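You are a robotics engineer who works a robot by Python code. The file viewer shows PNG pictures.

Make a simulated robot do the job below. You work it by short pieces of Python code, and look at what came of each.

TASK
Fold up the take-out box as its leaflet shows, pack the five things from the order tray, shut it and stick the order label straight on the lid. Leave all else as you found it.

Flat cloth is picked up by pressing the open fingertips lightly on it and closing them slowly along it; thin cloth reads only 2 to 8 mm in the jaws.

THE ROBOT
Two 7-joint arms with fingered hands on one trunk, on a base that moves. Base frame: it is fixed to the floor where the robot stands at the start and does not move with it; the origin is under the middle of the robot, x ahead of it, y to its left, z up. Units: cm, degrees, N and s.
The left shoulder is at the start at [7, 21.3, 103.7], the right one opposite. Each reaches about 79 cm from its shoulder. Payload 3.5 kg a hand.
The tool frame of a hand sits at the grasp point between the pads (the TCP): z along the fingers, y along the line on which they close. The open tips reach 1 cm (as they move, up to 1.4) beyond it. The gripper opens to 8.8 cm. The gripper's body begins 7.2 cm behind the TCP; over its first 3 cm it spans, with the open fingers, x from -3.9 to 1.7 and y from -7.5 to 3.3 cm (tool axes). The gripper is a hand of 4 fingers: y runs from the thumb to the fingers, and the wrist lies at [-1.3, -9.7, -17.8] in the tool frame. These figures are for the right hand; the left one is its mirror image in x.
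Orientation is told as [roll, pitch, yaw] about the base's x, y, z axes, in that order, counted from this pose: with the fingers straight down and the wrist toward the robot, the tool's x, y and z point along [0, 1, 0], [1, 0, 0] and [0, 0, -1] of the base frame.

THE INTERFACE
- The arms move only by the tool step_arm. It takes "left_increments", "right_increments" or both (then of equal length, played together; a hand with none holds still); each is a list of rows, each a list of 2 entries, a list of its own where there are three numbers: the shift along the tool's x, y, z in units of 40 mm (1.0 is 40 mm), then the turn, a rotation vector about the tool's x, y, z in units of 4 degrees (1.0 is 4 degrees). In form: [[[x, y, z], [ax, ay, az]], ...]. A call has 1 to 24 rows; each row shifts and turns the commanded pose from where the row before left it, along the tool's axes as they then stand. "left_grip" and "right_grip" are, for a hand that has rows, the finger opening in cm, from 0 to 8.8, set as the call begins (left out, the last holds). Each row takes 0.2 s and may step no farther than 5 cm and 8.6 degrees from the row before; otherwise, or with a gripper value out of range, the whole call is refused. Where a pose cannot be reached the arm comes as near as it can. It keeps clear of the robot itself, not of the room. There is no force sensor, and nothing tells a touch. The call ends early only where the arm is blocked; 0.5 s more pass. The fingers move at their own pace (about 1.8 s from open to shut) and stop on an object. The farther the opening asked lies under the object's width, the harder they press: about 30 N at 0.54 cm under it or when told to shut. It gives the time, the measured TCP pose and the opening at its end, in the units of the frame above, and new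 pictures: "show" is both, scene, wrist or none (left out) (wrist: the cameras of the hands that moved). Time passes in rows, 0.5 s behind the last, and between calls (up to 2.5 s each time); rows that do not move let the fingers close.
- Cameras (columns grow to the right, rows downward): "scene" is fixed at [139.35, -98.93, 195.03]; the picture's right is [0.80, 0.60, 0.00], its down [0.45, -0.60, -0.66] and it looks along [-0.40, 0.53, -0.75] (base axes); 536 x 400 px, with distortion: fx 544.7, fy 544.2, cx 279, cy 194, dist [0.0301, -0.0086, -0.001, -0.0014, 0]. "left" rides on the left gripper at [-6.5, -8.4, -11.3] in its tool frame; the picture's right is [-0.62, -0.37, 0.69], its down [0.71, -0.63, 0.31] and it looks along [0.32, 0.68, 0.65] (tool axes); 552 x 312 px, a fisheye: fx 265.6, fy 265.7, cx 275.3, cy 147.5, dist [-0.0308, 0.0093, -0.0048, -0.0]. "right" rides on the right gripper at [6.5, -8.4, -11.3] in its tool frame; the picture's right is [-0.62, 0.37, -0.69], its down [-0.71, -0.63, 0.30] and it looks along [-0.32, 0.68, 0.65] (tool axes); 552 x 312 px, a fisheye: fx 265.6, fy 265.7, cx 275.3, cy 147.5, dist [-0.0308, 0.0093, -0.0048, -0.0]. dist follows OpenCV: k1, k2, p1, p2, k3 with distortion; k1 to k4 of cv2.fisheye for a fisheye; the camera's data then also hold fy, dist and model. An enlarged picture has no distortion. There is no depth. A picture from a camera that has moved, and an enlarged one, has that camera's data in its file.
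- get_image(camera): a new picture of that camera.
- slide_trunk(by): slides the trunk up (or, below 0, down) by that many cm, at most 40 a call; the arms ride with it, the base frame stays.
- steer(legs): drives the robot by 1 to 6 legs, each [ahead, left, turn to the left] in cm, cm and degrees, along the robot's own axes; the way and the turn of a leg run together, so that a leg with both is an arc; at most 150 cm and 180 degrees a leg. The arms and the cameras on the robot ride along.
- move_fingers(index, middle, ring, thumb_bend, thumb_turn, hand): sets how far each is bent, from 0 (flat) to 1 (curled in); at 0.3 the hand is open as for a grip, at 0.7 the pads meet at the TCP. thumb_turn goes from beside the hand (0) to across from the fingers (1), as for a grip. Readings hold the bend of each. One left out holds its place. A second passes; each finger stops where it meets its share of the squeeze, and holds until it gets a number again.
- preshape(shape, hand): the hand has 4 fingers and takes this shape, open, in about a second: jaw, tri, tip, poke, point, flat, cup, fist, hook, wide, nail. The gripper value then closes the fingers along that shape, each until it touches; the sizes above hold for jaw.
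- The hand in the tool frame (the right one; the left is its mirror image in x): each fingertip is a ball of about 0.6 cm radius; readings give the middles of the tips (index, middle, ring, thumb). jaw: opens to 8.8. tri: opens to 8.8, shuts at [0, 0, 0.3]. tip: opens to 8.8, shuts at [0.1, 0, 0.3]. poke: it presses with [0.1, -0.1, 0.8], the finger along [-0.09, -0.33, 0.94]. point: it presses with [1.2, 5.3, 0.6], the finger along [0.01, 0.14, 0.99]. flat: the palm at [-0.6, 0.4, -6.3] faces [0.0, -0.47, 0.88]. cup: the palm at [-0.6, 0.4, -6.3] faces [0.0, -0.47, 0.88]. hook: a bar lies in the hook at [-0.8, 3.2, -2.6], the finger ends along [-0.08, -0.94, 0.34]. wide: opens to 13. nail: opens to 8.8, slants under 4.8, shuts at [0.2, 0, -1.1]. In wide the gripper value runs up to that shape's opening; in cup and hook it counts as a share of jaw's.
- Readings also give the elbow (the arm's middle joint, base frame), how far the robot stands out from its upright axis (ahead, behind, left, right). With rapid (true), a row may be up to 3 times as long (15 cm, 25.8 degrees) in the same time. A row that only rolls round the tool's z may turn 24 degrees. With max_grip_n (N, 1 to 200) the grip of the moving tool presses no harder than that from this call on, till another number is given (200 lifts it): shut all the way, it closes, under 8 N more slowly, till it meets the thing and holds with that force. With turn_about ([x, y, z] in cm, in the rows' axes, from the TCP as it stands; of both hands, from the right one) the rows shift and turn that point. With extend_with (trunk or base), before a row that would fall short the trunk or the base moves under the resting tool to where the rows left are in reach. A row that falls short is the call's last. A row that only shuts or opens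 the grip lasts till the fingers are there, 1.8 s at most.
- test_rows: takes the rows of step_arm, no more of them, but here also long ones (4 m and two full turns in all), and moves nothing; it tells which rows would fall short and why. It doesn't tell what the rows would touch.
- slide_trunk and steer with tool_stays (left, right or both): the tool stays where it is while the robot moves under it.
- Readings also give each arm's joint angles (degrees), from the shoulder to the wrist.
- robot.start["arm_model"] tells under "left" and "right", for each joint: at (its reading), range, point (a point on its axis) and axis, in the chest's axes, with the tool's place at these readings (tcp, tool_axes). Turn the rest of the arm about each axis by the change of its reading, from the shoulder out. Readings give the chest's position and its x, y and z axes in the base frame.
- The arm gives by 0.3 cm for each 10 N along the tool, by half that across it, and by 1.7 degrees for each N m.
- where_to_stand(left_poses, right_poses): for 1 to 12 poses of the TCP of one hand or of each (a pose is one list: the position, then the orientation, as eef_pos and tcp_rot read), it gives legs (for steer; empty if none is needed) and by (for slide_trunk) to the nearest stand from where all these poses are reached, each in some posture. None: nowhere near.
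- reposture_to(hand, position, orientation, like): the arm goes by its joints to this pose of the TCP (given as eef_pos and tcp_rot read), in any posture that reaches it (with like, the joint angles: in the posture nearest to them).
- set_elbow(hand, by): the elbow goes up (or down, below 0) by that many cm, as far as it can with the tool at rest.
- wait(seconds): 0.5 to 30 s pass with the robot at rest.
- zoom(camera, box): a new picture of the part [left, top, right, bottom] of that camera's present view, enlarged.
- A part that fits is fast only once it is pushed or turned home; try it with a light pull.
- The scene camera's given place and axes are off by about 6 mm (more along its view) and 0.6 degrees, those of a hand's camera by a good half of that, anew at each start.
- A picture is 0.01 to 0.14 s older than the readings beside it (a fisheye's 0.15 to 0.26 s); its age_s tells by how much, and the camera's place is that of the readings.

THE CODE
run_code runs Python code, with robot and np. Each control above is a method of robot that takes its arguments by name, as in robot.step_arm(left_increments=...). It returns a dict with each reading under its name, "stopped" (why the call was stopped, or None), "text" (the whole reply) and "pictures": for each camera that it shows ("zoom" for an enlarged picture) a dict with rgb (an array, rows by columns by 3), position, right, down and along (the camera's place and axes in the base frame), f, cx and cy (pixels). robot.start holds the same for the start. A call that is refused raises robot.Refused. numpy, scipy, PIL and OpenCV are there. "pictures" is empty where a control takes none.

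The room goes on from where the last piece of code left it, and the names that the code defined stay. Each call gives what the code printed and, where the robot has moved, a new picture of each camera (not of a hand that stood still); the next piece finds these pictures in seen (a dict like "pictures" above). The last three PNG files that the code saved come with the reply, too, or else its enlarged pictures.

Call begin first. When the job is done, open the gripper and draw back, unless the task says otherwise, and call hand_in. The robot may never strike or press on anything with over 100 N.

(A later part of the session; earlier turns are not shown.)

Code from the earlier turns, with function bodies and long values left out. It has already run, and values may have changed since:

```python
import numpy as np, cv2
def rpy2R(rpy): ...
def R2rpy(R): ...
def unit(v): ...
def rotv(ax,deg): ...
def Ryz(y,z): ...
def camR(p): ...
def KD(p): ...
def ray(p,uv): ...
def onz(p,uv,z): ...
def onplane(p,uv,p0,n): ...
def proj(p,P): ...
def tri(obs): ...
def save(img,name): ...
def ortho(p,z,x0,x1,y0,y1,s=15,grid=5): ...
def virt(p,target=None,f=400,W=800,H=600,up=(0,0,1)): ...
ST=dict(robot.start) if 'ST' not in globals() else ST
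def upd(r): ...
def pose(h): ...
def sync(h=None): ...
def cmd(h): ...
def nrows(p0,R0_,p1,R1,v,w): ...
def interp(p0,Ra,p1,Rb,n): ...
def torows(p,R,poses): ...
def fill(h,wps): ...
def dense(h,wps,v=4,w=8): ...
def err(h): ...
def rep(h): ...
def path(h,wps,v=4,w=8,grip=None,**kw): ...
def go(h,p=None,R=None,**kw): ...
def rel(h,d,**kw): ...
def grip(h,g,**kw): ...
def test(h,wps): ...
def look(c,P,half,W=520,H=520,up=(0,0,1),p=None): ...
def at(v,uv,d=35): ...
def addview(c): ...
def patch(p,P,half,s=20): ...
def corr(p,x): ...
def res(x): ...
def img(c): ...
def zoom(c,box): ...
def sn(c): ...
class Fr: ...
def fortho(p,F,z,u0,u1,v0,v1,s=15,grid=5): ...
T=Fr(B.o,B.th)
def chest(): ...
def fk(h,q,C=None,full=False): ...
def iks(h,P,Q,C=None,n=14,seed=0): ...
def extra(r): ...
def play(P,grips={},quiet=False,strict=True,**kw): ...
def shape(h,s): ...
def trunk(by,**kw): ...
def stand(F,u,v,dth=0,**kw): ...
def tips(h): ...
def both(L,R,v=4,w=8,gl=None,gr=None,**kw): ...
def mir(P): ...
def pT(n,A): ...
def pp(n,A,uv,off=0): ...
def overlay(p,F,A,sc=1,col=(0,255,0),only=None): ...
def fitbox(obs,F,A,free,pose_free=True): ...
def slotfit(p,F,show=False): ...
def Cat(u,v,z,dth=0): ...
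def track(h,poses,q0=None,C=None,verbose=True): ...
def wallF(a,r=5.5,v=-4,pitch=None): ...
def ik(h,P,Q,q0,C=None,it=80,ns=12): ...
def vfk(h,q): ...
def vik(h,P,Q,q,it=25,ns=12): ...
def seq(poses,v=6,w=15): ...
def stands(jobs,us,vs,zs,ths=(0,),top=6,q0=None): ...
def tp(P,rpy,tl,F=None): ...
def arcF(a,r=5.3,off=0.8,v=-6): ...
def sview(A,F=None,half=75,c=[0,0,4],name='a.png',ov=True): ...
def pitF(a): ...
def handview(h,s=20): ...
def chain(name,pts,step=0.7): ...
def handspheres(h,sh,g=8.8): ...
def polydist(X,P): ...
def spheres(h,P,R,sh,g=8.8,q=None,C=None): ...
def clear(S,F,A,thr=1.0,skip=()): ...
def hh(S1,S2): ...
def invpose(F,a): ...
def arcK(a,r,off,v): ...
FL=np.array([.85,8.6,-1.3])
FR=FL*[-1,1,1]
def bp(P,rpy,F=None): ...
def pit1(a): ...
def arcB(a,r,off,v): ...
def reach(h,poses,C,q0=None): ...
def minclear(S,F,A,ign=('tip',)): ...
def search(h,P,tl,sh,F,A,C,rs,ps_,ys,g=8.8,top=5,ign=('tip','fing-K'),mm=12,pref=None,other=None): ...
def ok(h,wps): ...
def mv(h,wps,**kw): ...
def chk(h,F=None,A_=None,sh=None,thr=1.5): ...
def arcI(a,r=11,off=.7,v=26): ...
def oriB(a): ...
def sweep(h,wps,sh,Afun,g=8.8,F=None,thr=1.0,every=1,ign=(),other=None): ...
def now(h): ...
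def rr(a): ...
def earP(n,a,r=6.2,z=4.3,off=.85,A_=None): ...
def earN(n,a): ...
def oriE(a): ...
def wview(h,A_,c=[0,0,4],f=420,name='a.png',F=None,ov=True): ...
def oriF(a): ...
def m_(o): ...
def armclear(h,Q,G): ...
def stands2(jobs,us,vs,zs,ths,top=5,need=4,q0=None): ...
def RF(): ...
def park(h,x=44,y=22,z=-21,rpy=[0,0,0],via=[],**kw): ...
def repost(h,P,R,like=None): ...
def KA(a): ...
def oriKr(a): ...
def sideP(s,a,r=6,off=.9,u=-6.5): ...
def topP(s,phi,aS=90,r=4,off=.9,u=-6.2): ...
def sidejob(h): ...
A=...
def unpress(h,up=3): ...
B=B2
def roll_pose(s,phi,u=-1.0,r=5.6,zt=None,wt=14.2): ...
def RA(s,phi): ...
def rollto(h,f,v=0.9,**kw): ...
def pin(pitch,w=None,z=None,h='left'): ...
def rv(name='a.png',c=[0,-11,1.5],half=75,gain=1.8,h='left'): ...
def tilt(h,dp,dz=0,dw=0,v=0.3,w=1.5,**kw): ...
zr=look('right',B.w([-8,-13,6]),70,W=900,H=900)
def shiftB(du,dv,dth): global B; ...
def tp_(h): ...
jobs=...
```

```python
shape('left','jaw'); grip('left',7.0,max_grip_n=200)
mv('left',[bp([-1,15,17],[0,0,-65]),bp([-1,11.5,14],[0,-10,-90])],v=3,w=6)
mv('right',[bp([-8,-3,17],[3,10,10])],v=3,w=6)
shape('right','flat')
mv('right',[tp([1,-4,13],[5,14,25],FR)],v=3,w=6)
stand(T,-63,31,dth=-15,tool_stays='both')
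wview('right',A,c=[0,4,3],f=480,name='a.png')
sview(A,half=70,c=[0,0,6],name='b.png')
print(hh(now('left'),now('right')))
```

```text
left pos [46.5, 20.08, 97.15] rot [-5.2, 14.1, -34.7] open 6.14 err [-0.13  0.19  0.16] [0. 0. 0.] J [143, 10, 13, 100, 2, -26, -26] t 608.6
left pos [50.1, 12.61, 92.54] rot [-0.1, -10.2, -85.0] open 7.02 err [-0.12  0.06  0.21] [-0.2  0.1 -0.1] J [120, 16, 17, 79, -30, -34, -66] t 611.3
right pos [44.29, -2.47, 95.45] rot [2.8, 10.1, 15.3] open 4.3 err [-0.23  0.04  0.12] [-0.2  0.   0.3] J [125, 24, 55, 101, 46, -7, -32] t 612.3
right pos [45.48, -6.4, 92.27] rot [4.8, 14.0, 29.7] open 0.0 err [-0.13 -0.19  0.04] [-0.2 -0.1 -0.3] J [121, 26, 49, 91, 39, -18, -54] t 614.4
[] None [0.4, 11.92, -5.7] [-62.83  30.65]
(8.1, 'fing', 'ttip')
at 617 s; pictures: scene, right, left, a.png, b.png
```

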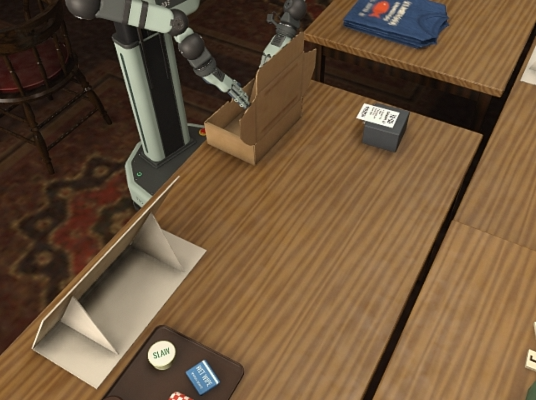

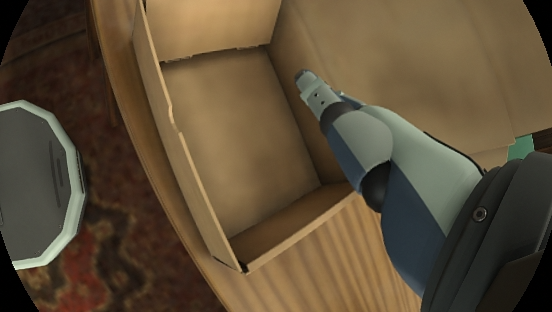

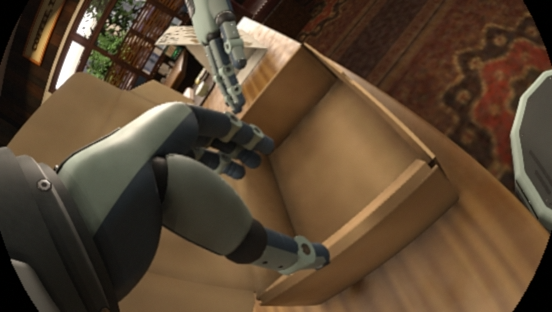

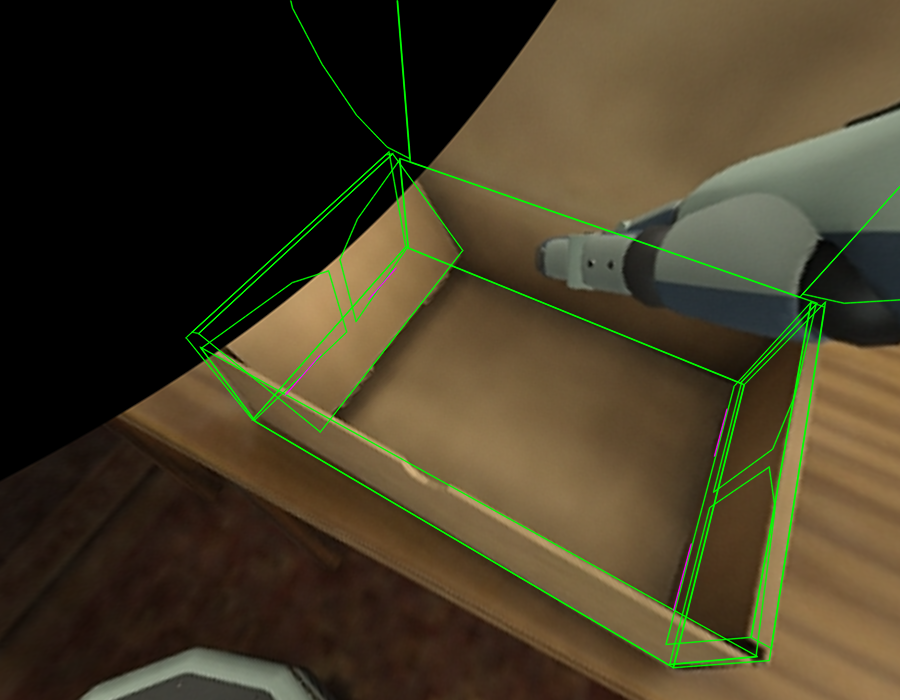

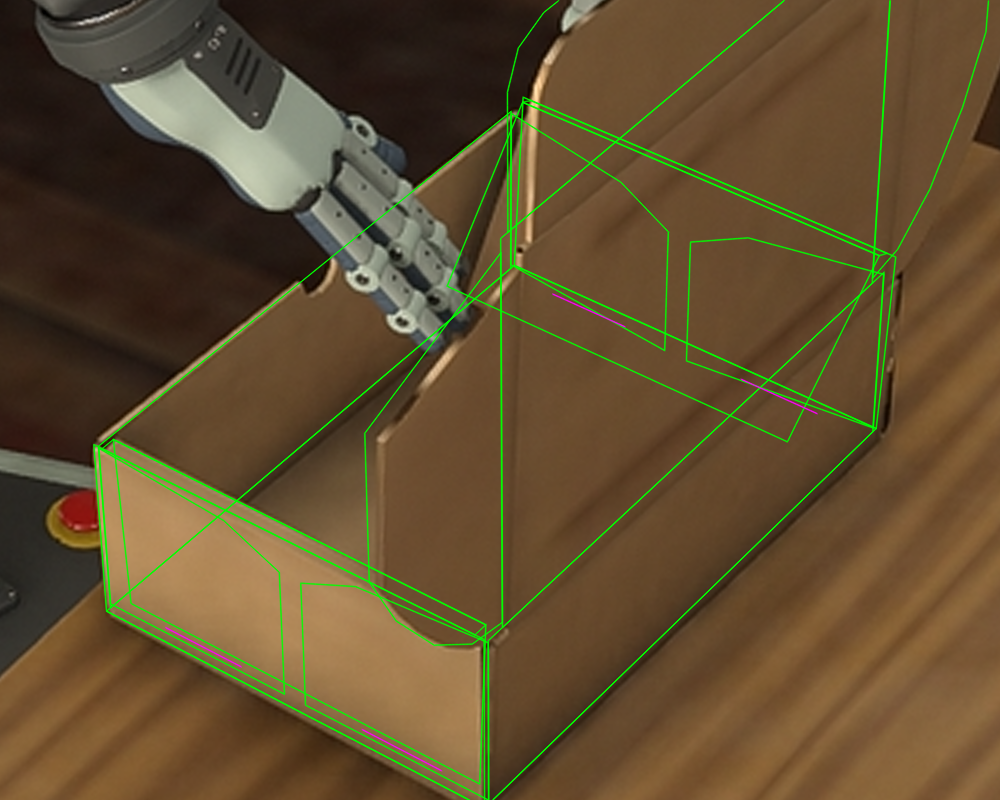

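```python
shiftB(0.15,0,0)
oR=[5,14,45]
mv('right',[tp([3,-2,8],oR,FR),tp([3,-2,2],oR,FR)],v=2,w=4); mv('right',[tp([3,-2,-0.6],oR,FR)],v=0.6)
print(hh(now('left'),now('right')))
mv('left',[pin(-10,11.6,4.3)],v=1.2); tp_('left')
mv('left',[pin(-6,12.0,3.6)],v=0.4,w=2,grip=4.2); tp_('left')
z=rv('a.png',c=[0,11,1.5],half=90,h='right')
```

```text
B [-13.09  12.12   0.  ] -3.72
right pos [49.33, -6.39, 81.42] rot [5.2, 14.1, 50.0] open 0.0 err [0.07 0.15 0.19] [ 0.   0.2 -0.1] J [109, 28, 43, 92, 27, -16, -75] t 619.5
right pos [49.41, -6.36, 78.97] rot [5.1, 13.2, 50.0] open 0.0 err [0.15 0.18 0.34] [ 0.7 -0.4 -0.1] J [104, 28, 44, 90, 26, -14, -77] t 621.0
(12.6, 'tip', 'ttip')
left pos [50.3, 12.77, 82.83] rot [0.0, -9.9, -84.8] open 7.02 err [-0.06  0.06 -0.07] [0.1 0.  0.2] J [114, 14, 12, 94, -31, -15, -77] t 623.2
tips [[7.57, 4.76], [7.61, 4.93], [7.58, 5.24], [15.74, 3.48]] 7.02
left pos [50.43, 13.11, 82.27] rot [0.2, -6.2, -85.0] open 3.97 err [0.11 0.02 0.07] [-0.2 -0.2 -0. ] J [114, 11, 12, 94, -29, -15, -76] t 624.1
tips [[9.52, 3.92], [9.18, 3.89], [9.28, 4.21], [14.09, 3.49]] 3.97
at 624 s; pictures: scene, right, left, a.png
```

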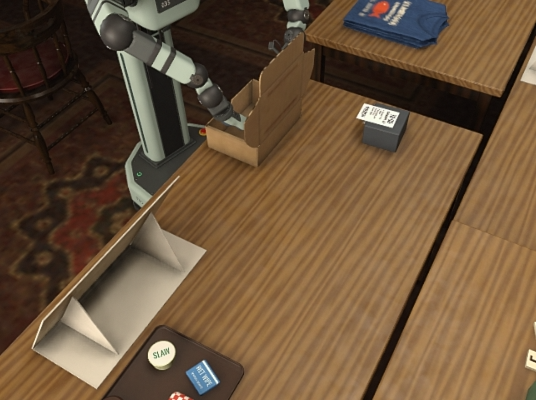

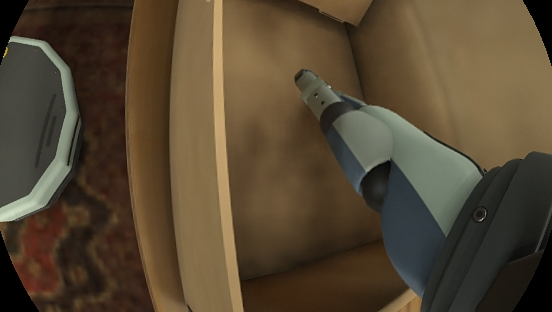

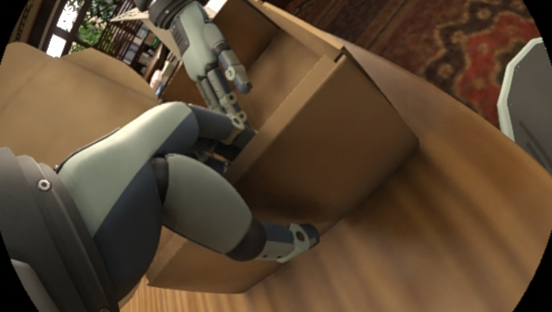

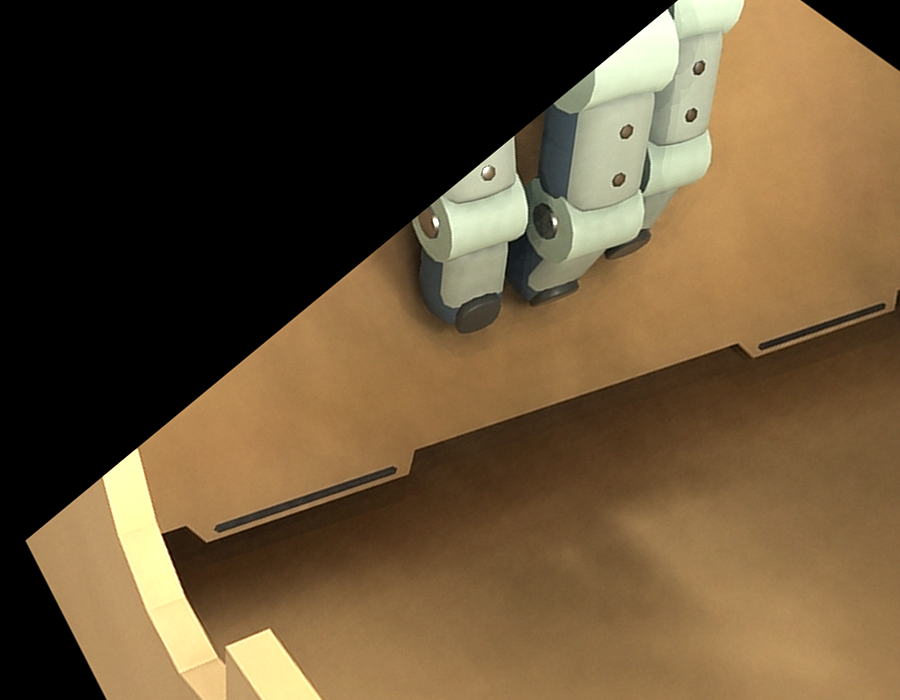

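```python
mv('left',[pin(3,12.2,2.8)],v=0.4,w=2,grip=2.9); tp_('left')
mv('left',[pin(12,12.5,2.7)],v=0.4,w=2); tp_('left')
z=rv('a.png',c=[0,11,1.5],half=90,h='right')
grip('left',0.0); tp_('left')
z=rv('b.png',c=[0,11,1.5],half=90,h='right')
tilt('left',-8,dw=0.15); tp_('left')
z=rv('c.png',c=[0,11,1.5],half=90,h='right')
```

```text
left pos [50.27, 13.33, 81.53] rot [-0.2, 3.0, -84.8] open 2.94 err [-0.04  0.09  0.13] [-0.   0.2  0.2] J [116, 5, 11, 93, -22, -16, -72] t 626.0
tips [[10.21, 2.75], [10.25, 2.74], [10.13, 3.11], [14.37, 3.08]] 2.94
left pos [50.35, 13.55, 81.29] rot [0.0, 12.1, -84.9] open 2.95 err [ 0.06  0.05 -0.  ] [0.1 0.  0.1] J [118, -1, 11, 91, -16, -19, -67] t 627.5
tips [[10.52, 2.19], [10.56, 2.19], [10.38, 2.54], [14.57, 3.17]] 2.95
left pos [50.16, 13.7, 81.28] rot [-0.1, 12.1, -84.9] open 1.95 err [-0.13  0.2  -0.01] [0.1 0.1 0.1] J [118, -1, 11, 91, -16, -19, -67] t 628.8
tips [[11.2, 2.3], [11.03, 2.37], [11.04, 2.61], [13.56, 3.05]] 1.95
left pos [50.09, 13.59, 81.31] rot [0.1, 4.0, -84.7] open 1.16 err [-0.18 -0.06 -0.14] [ 0.  -0.1  0.3] J [117, 4, 11, 93, -22, -16, -71] t 630.9
tips [[11.38, 2.69], [11.39, 2.76], [11.45, 3.07], [12.99, 3.04]] 1.16
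at 631 s; pictures: scene, left, a.png, b.png, c.png
```

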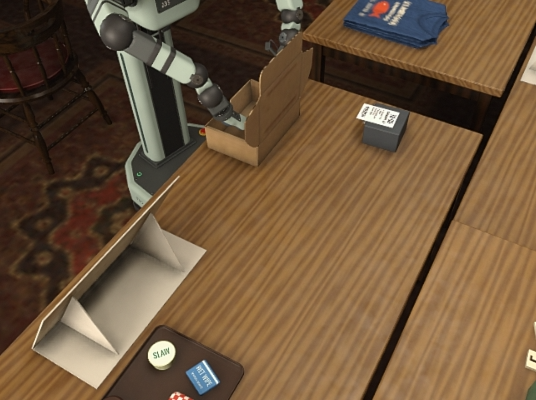

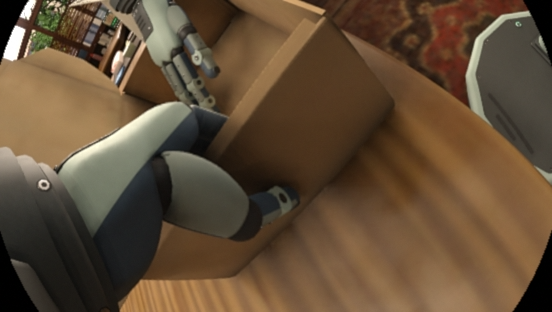

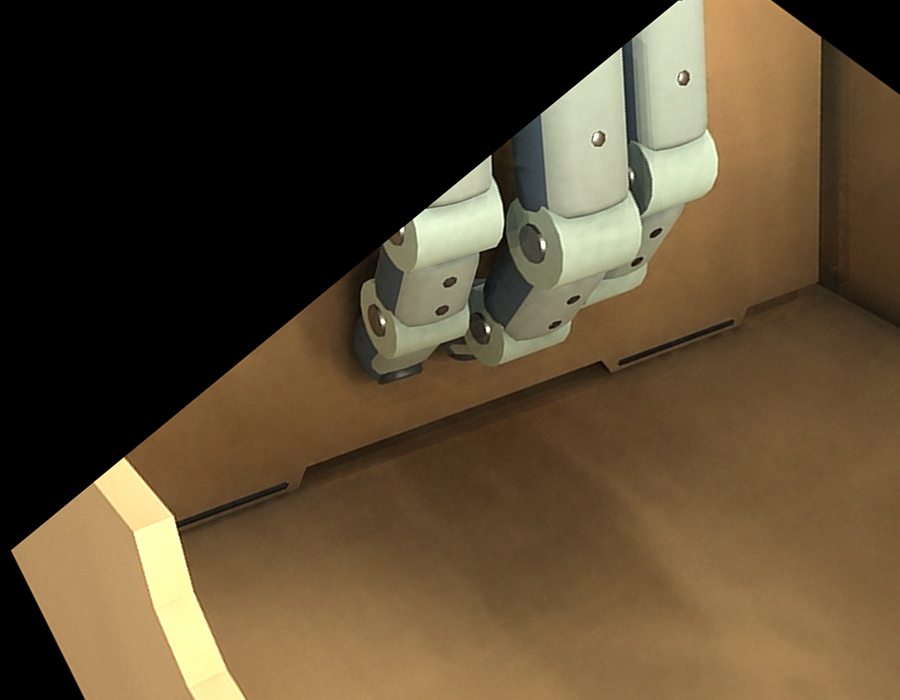

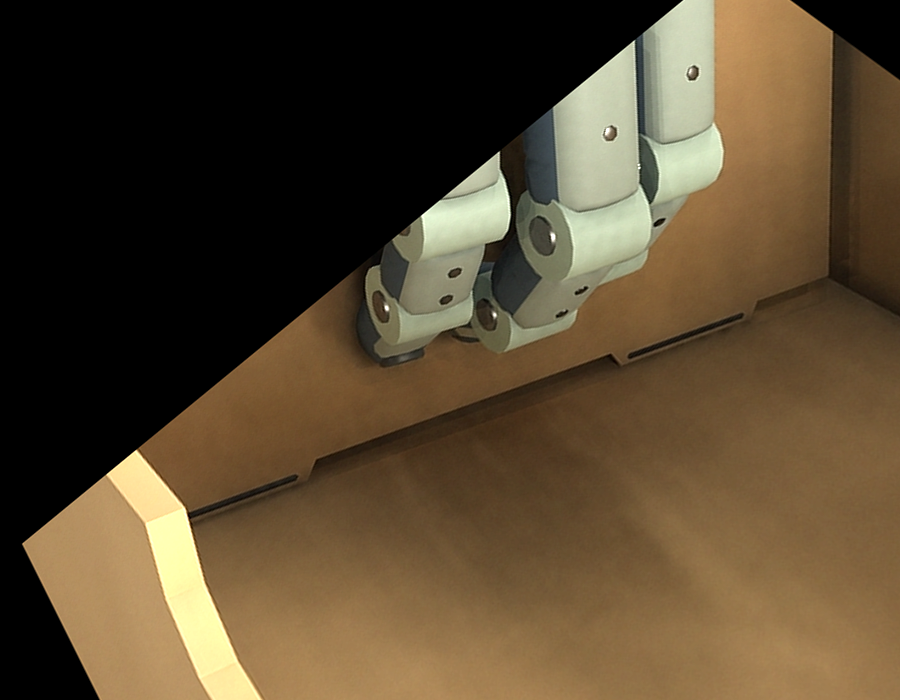

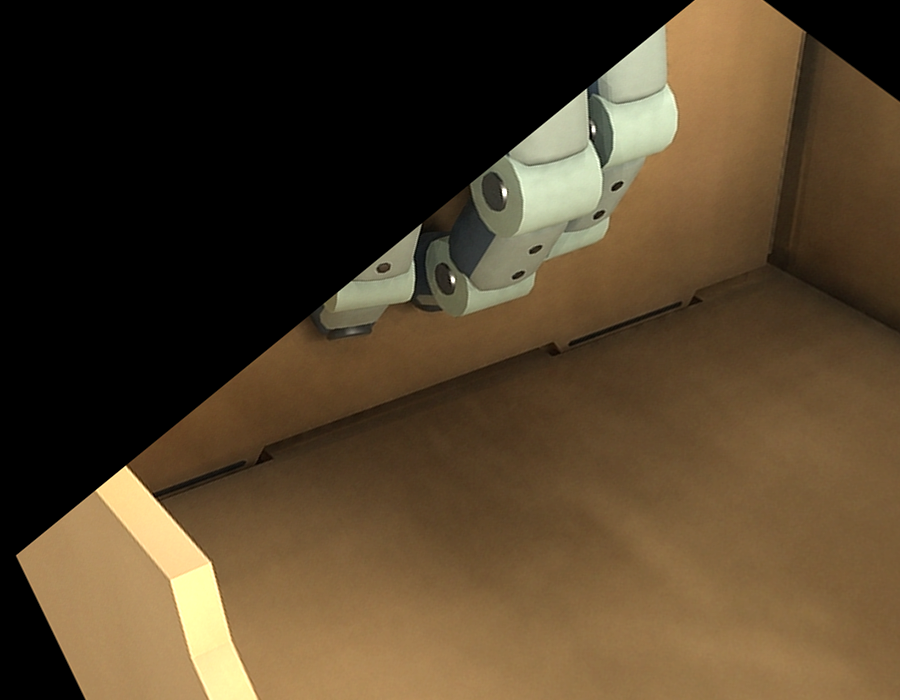

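```python
tilt('left',7,dz=-0.25); tp_('left')
z=rv('a.png',c=[1,12,0.5],half=60,h='right',gain=2.2)
mv('left',[pin(3,12.4,2.9)],v=0.3,w=1.5,grip=3.8); tp_('left')
mv('left',[pin(0,12.4,7),pin(0,12.4,14)],v=1.5,w=2,grip=4.6)
z=rv('b.png',c=[1,12,0.5],half=60,h='right',gain=2.2)
```

```text
left pos [50.14, 13.52, 81.26] rot [0.0, 10.7, -84.8] open 1.15 err [-0.13 -0.12  0.11] [-0.3 -0.   0.2] J [118, 0, 11, 92, -17, -18, -68] t 632.5
tips [[11.46, 2.55], [11.44, 2.62], [11.48, 2.84], [12.95, 2.87]] 1.15
left pos [50.26, 13.45, 81.48] rot [0.0, 2.8, -85.0] open 3.86 err [-0.03  0.01 -0.02] [-0.2 -0.  -0. ] J [117, 5, 11, 93, -23, -16, -72] t 634.1
tips [[9.92, 2.76], [9.85, 2.61], [9.92, 2.95], [15.01, 3.15]] 3.86
left pos [50.24, 13.48, 92.71] rot [0.2, 0.0, -84.9] open 4.47 err [-0.05  0.02  0.11] [ 0.  -0.2  0.1] J [133, 9, 12, 100, -24, -24, -66] t 636.2
at 636 s; pictures: scene, left, a.png, b.png
```

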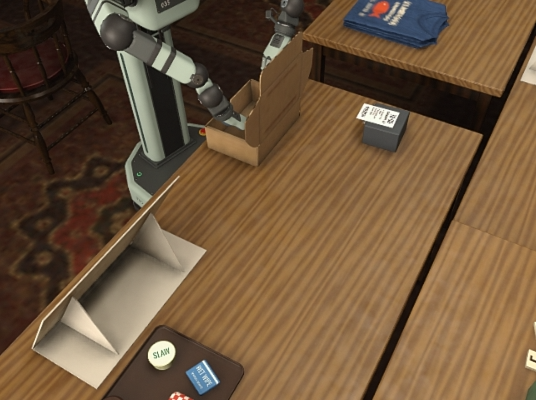

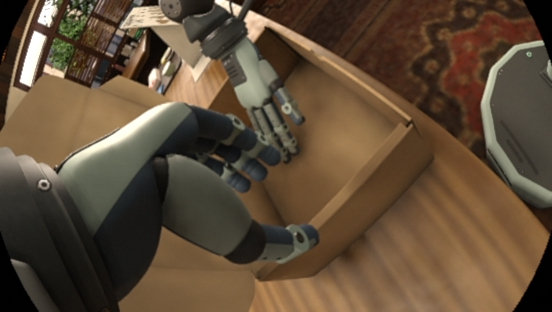

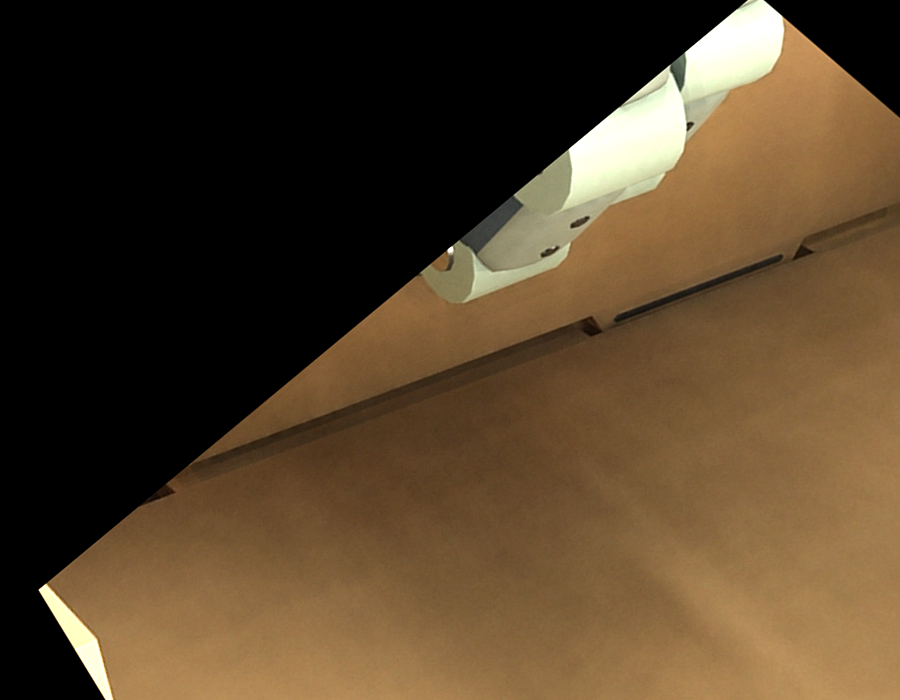

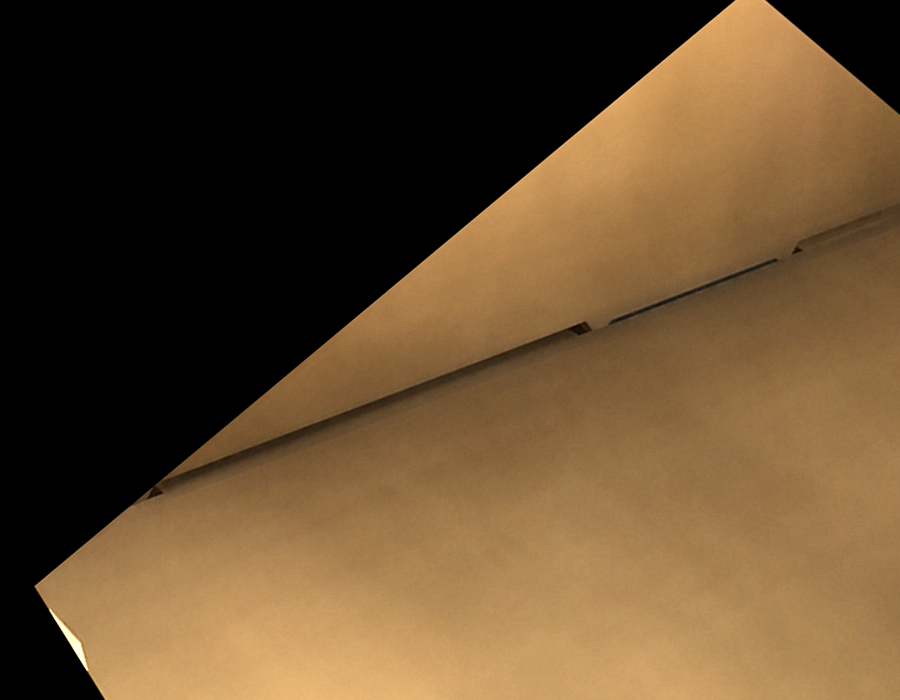

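```python
A.update(Sl=90,Gl=90,Il=90,Kl=90,Fl=90)
mv('left',[bp([-2,16,18],[0,0,-70])],v=3)
unpress('right')
mv('right',[tp([2,-3,10],[5,14,35],FR),tp([0,-3,14],[5,14,20],FR)],v=2,w=4)
a=wview('right',A,c=[0,0,3],f=520,name='a.png')
sview(A,half=70,c=[0,0,6],name='b.png')
z=rv('c.png',c=[0,12,0.5],half=60,h='right',gain=2.0)
```

```text
left pos [49.02, 17.04, 96.24] rot [0.0, -0.2, -64.9] open 4.47 err [ 0.04  0.09 -0.09] [-0.2 -0.1  0.1] J [146, 13, 10, 114, -16, -13, -55] t 637.3
right pos [44.38, -4.54, 93.57] rot [5.0, 13.8, 25.3] open 0.0 err [-0.03  0.04  0.34] [ 0.1 -0.2  0.3] J [128, 35, 52, 116, 44, -7, -39] t 641.3
at 641 s; pictures: scene, right, left, a.png, b.png, c.png
```

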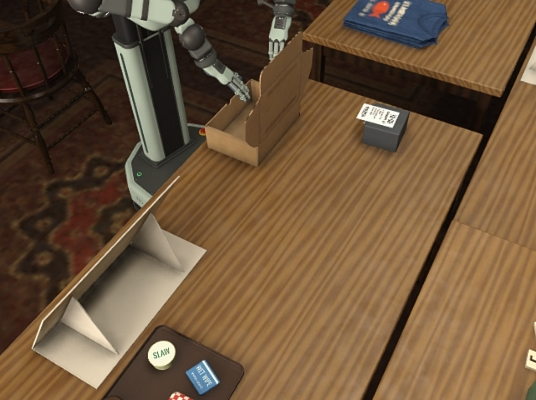

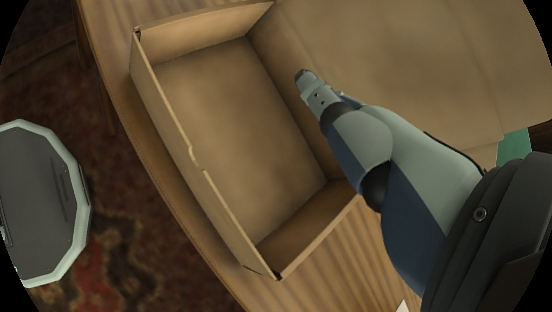

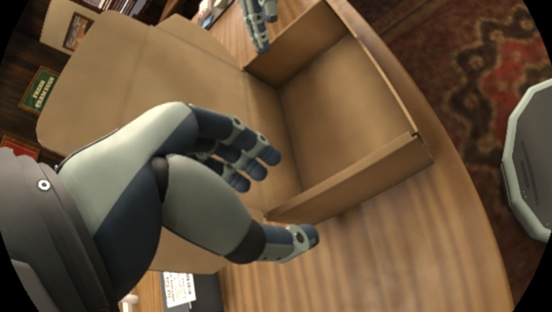

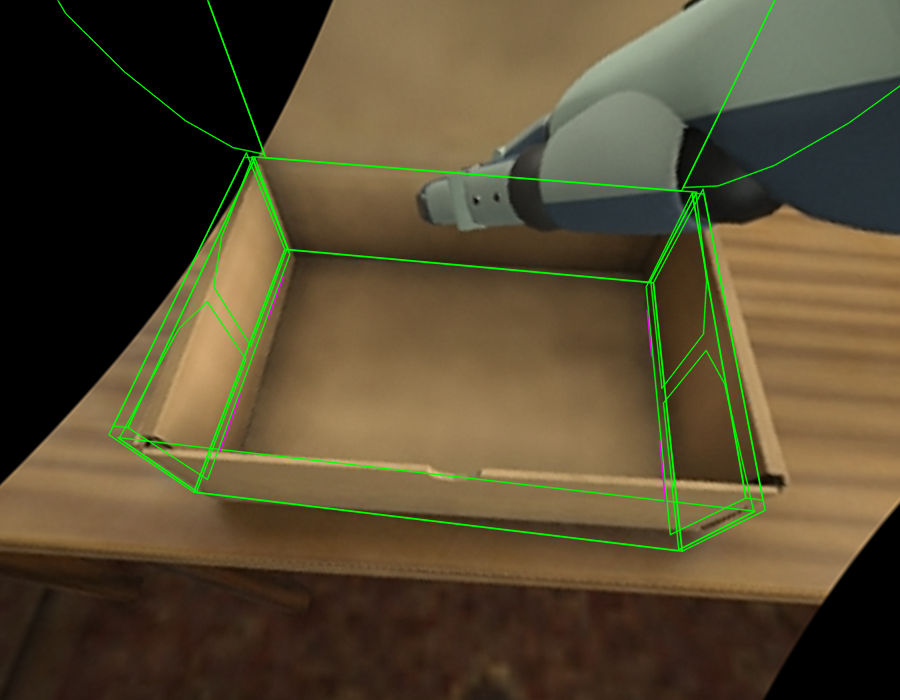

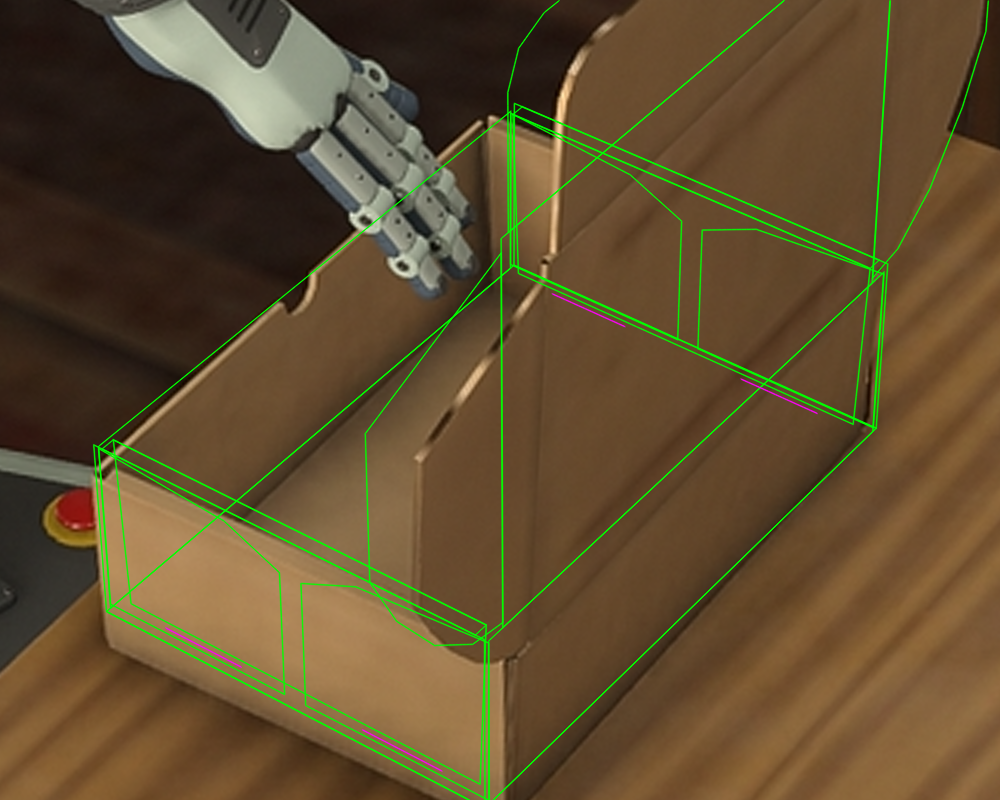

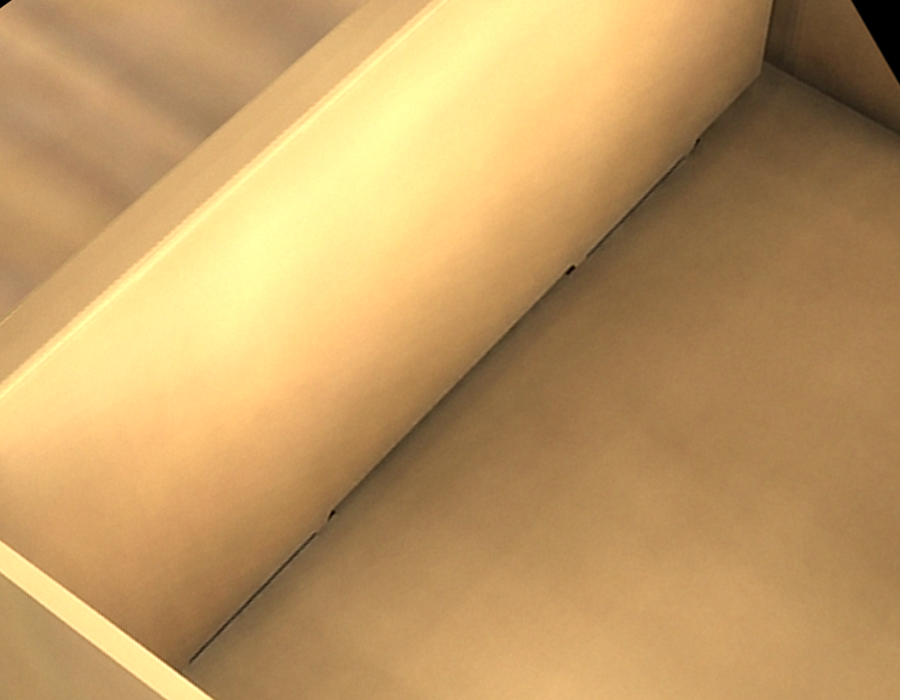

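```python
from scipy.optimize import least_squares
def fitB(obs,apply=True):
    def f(x):
        F=Fr(B.w([x[0],x[1],0]),B.th+x[2]); return np.concatenate([(proj(p,F.w(P))[0]-np.array(px))*np.linalg.norm(F.w(P)-p['position'])/p['f'] for p,px,P in obs])
    r=least_squares(f,[0,0,0]); print(r.x.round(2),'res cm',r.fun.round(2))
    if apply: shiftB(*r.x)
fitB([(a,(146,452),[-9.1,13.1,8.15]),(a,(784,489),[-9.1,-13.1,8.15]),(a,(455,470),[-9.1,0,8.15]),(a,(297,257),[8.8,12.45,0]),(a,(643,275),[8.8,-12.45,0])])
save(overlay(a,B,A),'a.png')
s=img('scene'); z=zoom('scene',[90,300,260,400]); save(z['rgb'],'b.png')
sview(A,half=85,c=[2,0,12],name='c.png')
```

```text
[ 0.32 -0.8   3.28] res cm [-0.21  0.01  0.04  0.04  0.09  0.03  0.05 -0.04  0.06 -0.19]
B [-12.83  11.3    0.  ] -0.45
at 641 s; pictures: a.png, b.png, c.png
```

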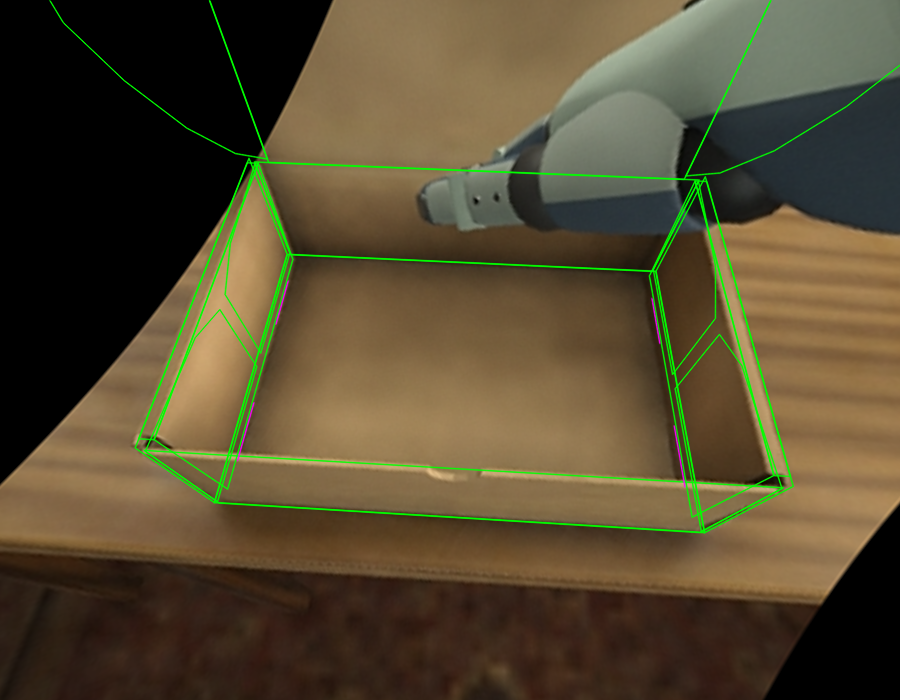

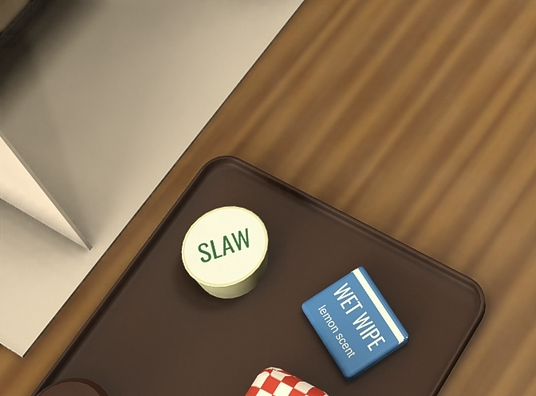

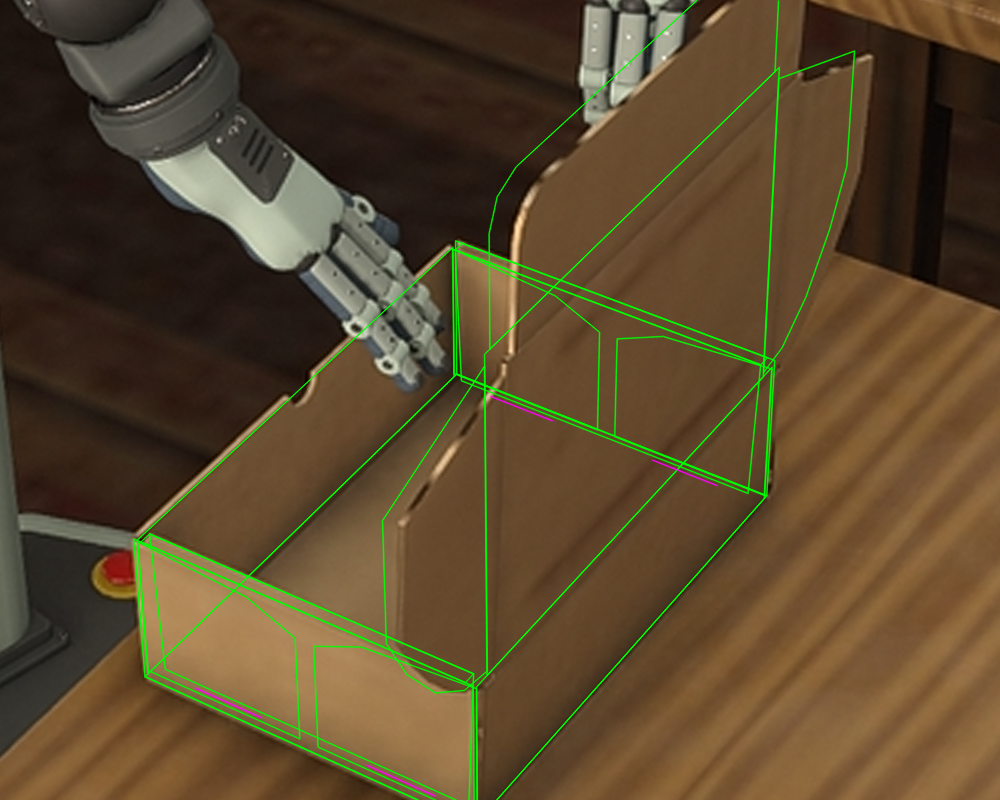

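```python
stand(T,-80,31,dth=-15)
trunk(22)
print(T.l(pose('left')[0]),T.l(pose('right')[0]))
print(robot.start['arm_model']['right'].keys() if hasattr(robot.start['arm_model']['right'],'keys') else robot.start['arm_model']['right'])
print(ST['text'][:1500] if 'text' in ST else ST.keys())
```

```text
[] None [-16.77, 10.14, -6.7] [-80.07  31.5 ]
['right hand out of reach, approached as far as the arm can: row 1'] None [-16.47, 9.92, 127.82]
[-31.13  28.34  32.38] [-39.19   7.77  29.64]
dict_keys(['at', 'range', 'point', 'axis', 'slides', 'tcp', 'tool_axes'])
time_s: 0.0
left_eef_pos: [44.09, 25.17, 94.92]
left_tcp_rot: [0.2, 0.1, 0.0]
left_opening: 8.78
left_shape: jaw
left_bend: [0.3, 0.3, 0.3, 0.3, 0.97]
left_fingertips: [[-0.48, 4.9, 0.26], [0.93, 5.06, 0.29], [2.33, 5.02, 0.04], [-0.03, -5.05, 0.1]]
left_joint angles: [169.7, -11.6, -24.3, 132.0, -25.4, -4.7, -6.9]
left_elbow: [14.8, 16.41, 131.91]
right_eef_pos: [42.75, -49.0, 98.07]
right_tcp_rot: [0.1, 0.1, 0.0]
right_opening: 8.77
right_shape: jaw
right_bend: [0.3, 0.3, 0.3, 0.3, 0.97]
right_fingertips: [[0.52, 4.9, 0.26], [-0.87, 4.95, 0.37], [-2.26, 5.0, -0.02], [0.06, -4.98, 0.13]]
right_joint angles: [146.9, 9.1, -72.2, 98.3, -66.4, -16.5, -17.7]
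right_elbow: [23.5, -28.58, 127.29]
trunk travel left (down, up): [-60.0, 24.0]
robot x, y, heading: [-0.01, -0.12, -0.0]
stands out: [50.5, 26.5, 30.6, 54.9]
chest position: [0.22, -0.11, 103.66]
chest axes: [[1.0, 0.0, -0.0023], [0.0, 1.0, 0.0009], [0.0023, -0.0009, 1.0]]
at 646 s; pictures: scene, right, left
```

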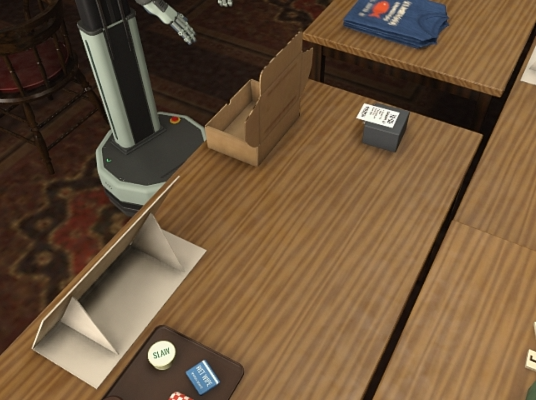

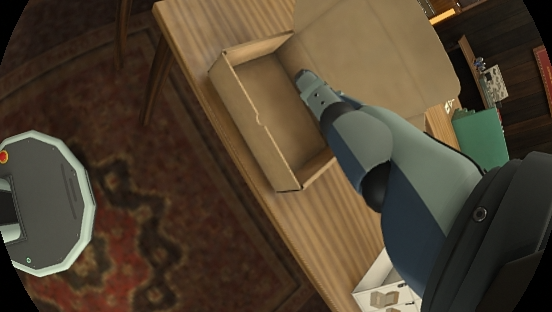

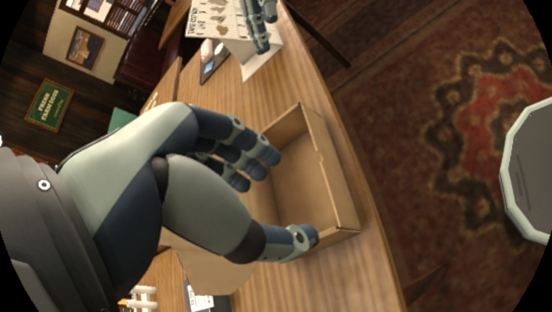

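```python
z=look('left',T.w([15,-70,3]),45,W=900,H=700); save(z['rgb'],'a.png')
shape('right','jaw')
stand(T,-78,-20,dth=-15)
print(T.l(pose('left')[0]),T.l(pose('right')[0]),ST['right_elbow'],ST['stands out'])
```

```text
[] None [-6.02, -38.4, -6.4] [-76.84 -18.11]
[-27.54 -20.91  32.35] [-35.68 -41.51  29.65] [18.0, -77.36, 141.94] [53.7, 26.5, 33.4, 44.0]
at 650 s; pictures: scene, right, left, a.png
```

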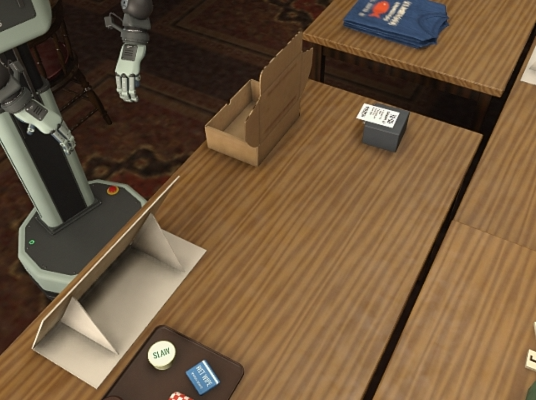

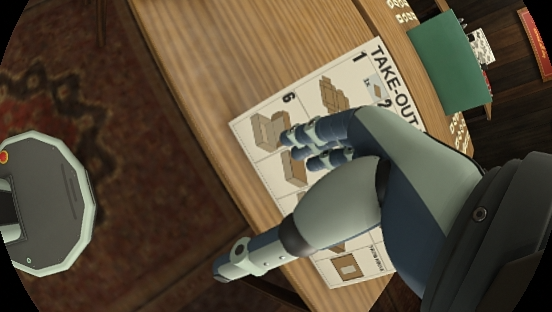

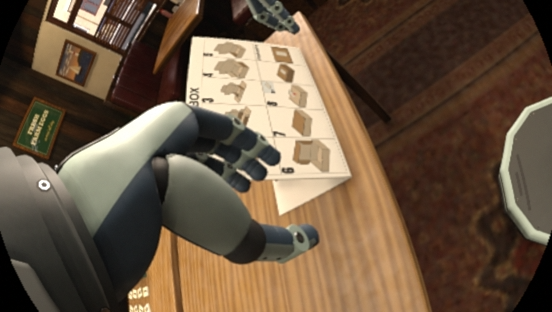

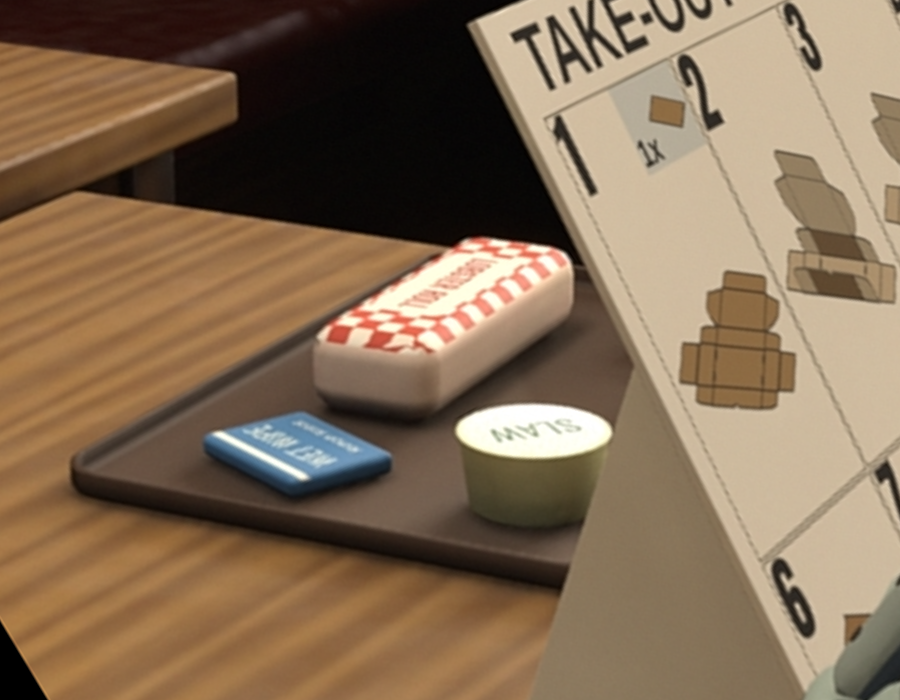

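```python
mv('right',[bp([-27,-47,38],[0,-10,-10],T),bp([-18,-50,40],[0,-10,-10],T)],v=4)
mv('left',[bp([-22,-14,40],[0,0,-50],T)],v=4)
stand(T,-56,-30,dth=-15)
print(T.l(pose('left')[0]),T.l(pose('right')[0]),T.l(ST['right_elbow']),chk('right',thr=8),chk('left',thr=8))
```

```text
right pos [56.9, -60.73, 118.14] rot [0.0, -9.7, -1.2] open 8.79 err [-0.09  0.22 -0.19] [0.  0.3 0. ] J [128, 26, 51, 86, 44, 4, -32] t 652.5
left pos [47.49, -25.78, 118.39] rot [-0.3, -0.1, -41.2] open 4.47 err [-0.06  0.2   0.06] [-0.3  0.1  0. ] J [158, 17, 4, 111, -7, -18, -38] t 653.8
[] None [16.55, -46.79, -6.1] [-55.81 -29.84]
[ -1.35 -25.69  39.82] [  2.79 -61.63  39.69] [-35.88 -68.29  64.9 ] {} {}
at 656 s; pictures: scene, right, left
```

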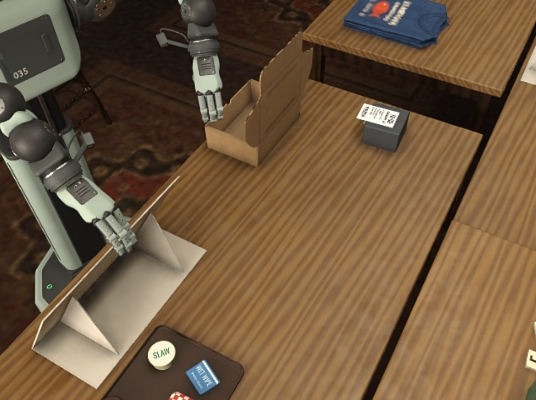

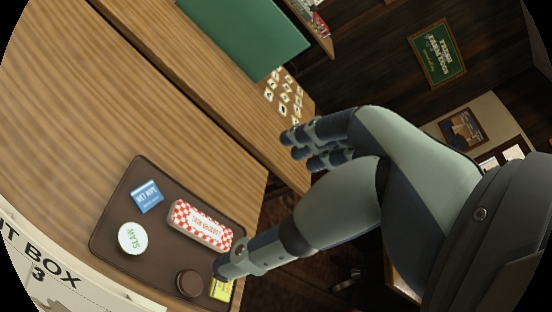

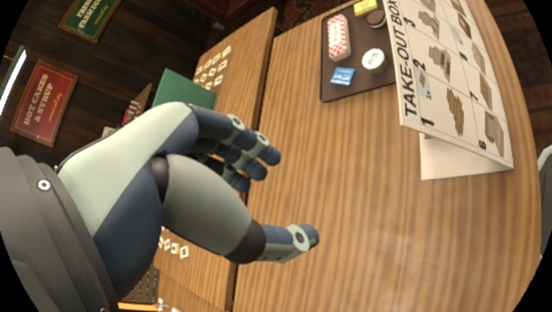

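```python
mv('right',[bp([12,-76,37],[0,0,-35],T)],v=3)
mv('left',[bp([8,-38,36],[0,0,-70],T)],v=3)
print(T.l(ST['right_elbow']),chk('right',thr=8),chk('left',thr=8))
zr=look('right',T.w([14,-72,2]),105,W=1100,H=1100,up=tuple(T.R[:,0])); save(zr['rgb'],'a.png')
zl=look('left',T.w([14,-72,2]),65,W=1100,H=900); save(zl['rgb'],'b.png')
print(T.l(zr['position']),T.l(zl['position']))
```

```text
right hand would fall short: row 1 (row 1: the arm is stretched; short by 2.2 cm and 3.0 degrees; no clear posture reaches the last pose from here; it does with the base 10.0 cm ahead and 0.0 to the left; it does with the tool turned by [10.0, -28.0, 0.0] degrees about the base axes; with extend_with the robot looks for a place from which the rows are in reach)
Traceback (most recent call last):
  File "code156", line 1, in <module>
    mv('right',[bp([12,-76,37],[0,0,-35],T)],v=3)
    ~~^^^^^^^^^^^^^^^^^^^^^^^^^^^^^^^^^^^^^^^^^^^
  File "code48", line 9, in mv
    if not ok(h,wps): raise RuntimeError('not in reach; nothing moved')
                      ^^^^^^^^^^^^^^^^^^^^^^^^^^^^^^^^^^^^^^^^^^^^^^^^^
RuntimeError: not in reach; nothing moved
at 656 s; pictures: scene
```

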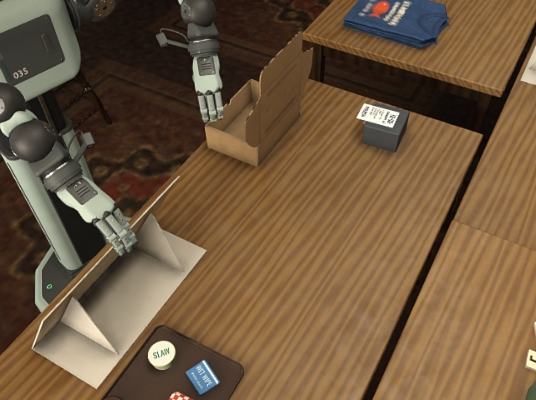

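```python
mv('left',[bp([-18,-2,36],[0,10,-80],T)],v=4)
p=img('left')
a=virt(p,T.w([-38,-35,-30]),f=330,W=1000,H=900); save(a['rgb'],'a.png')
z=zoom('scene',[0,60,200,330]); save(z['rgb'],'b.png')
print(T.l(p['position']))
```

```text
left pos [49.72, -13.51, 114.62] rot [0.1, 9.9, -71.2] open 4.47 err [0.04 0.   0.29] [-0.1 -0.1  0. ] J [163, 9, -59, 128, -46, -43, -95] t 658.8
[-25.65   3.43  48.49]
at 659 s; pictures: scene, left, a.png, b.png
```

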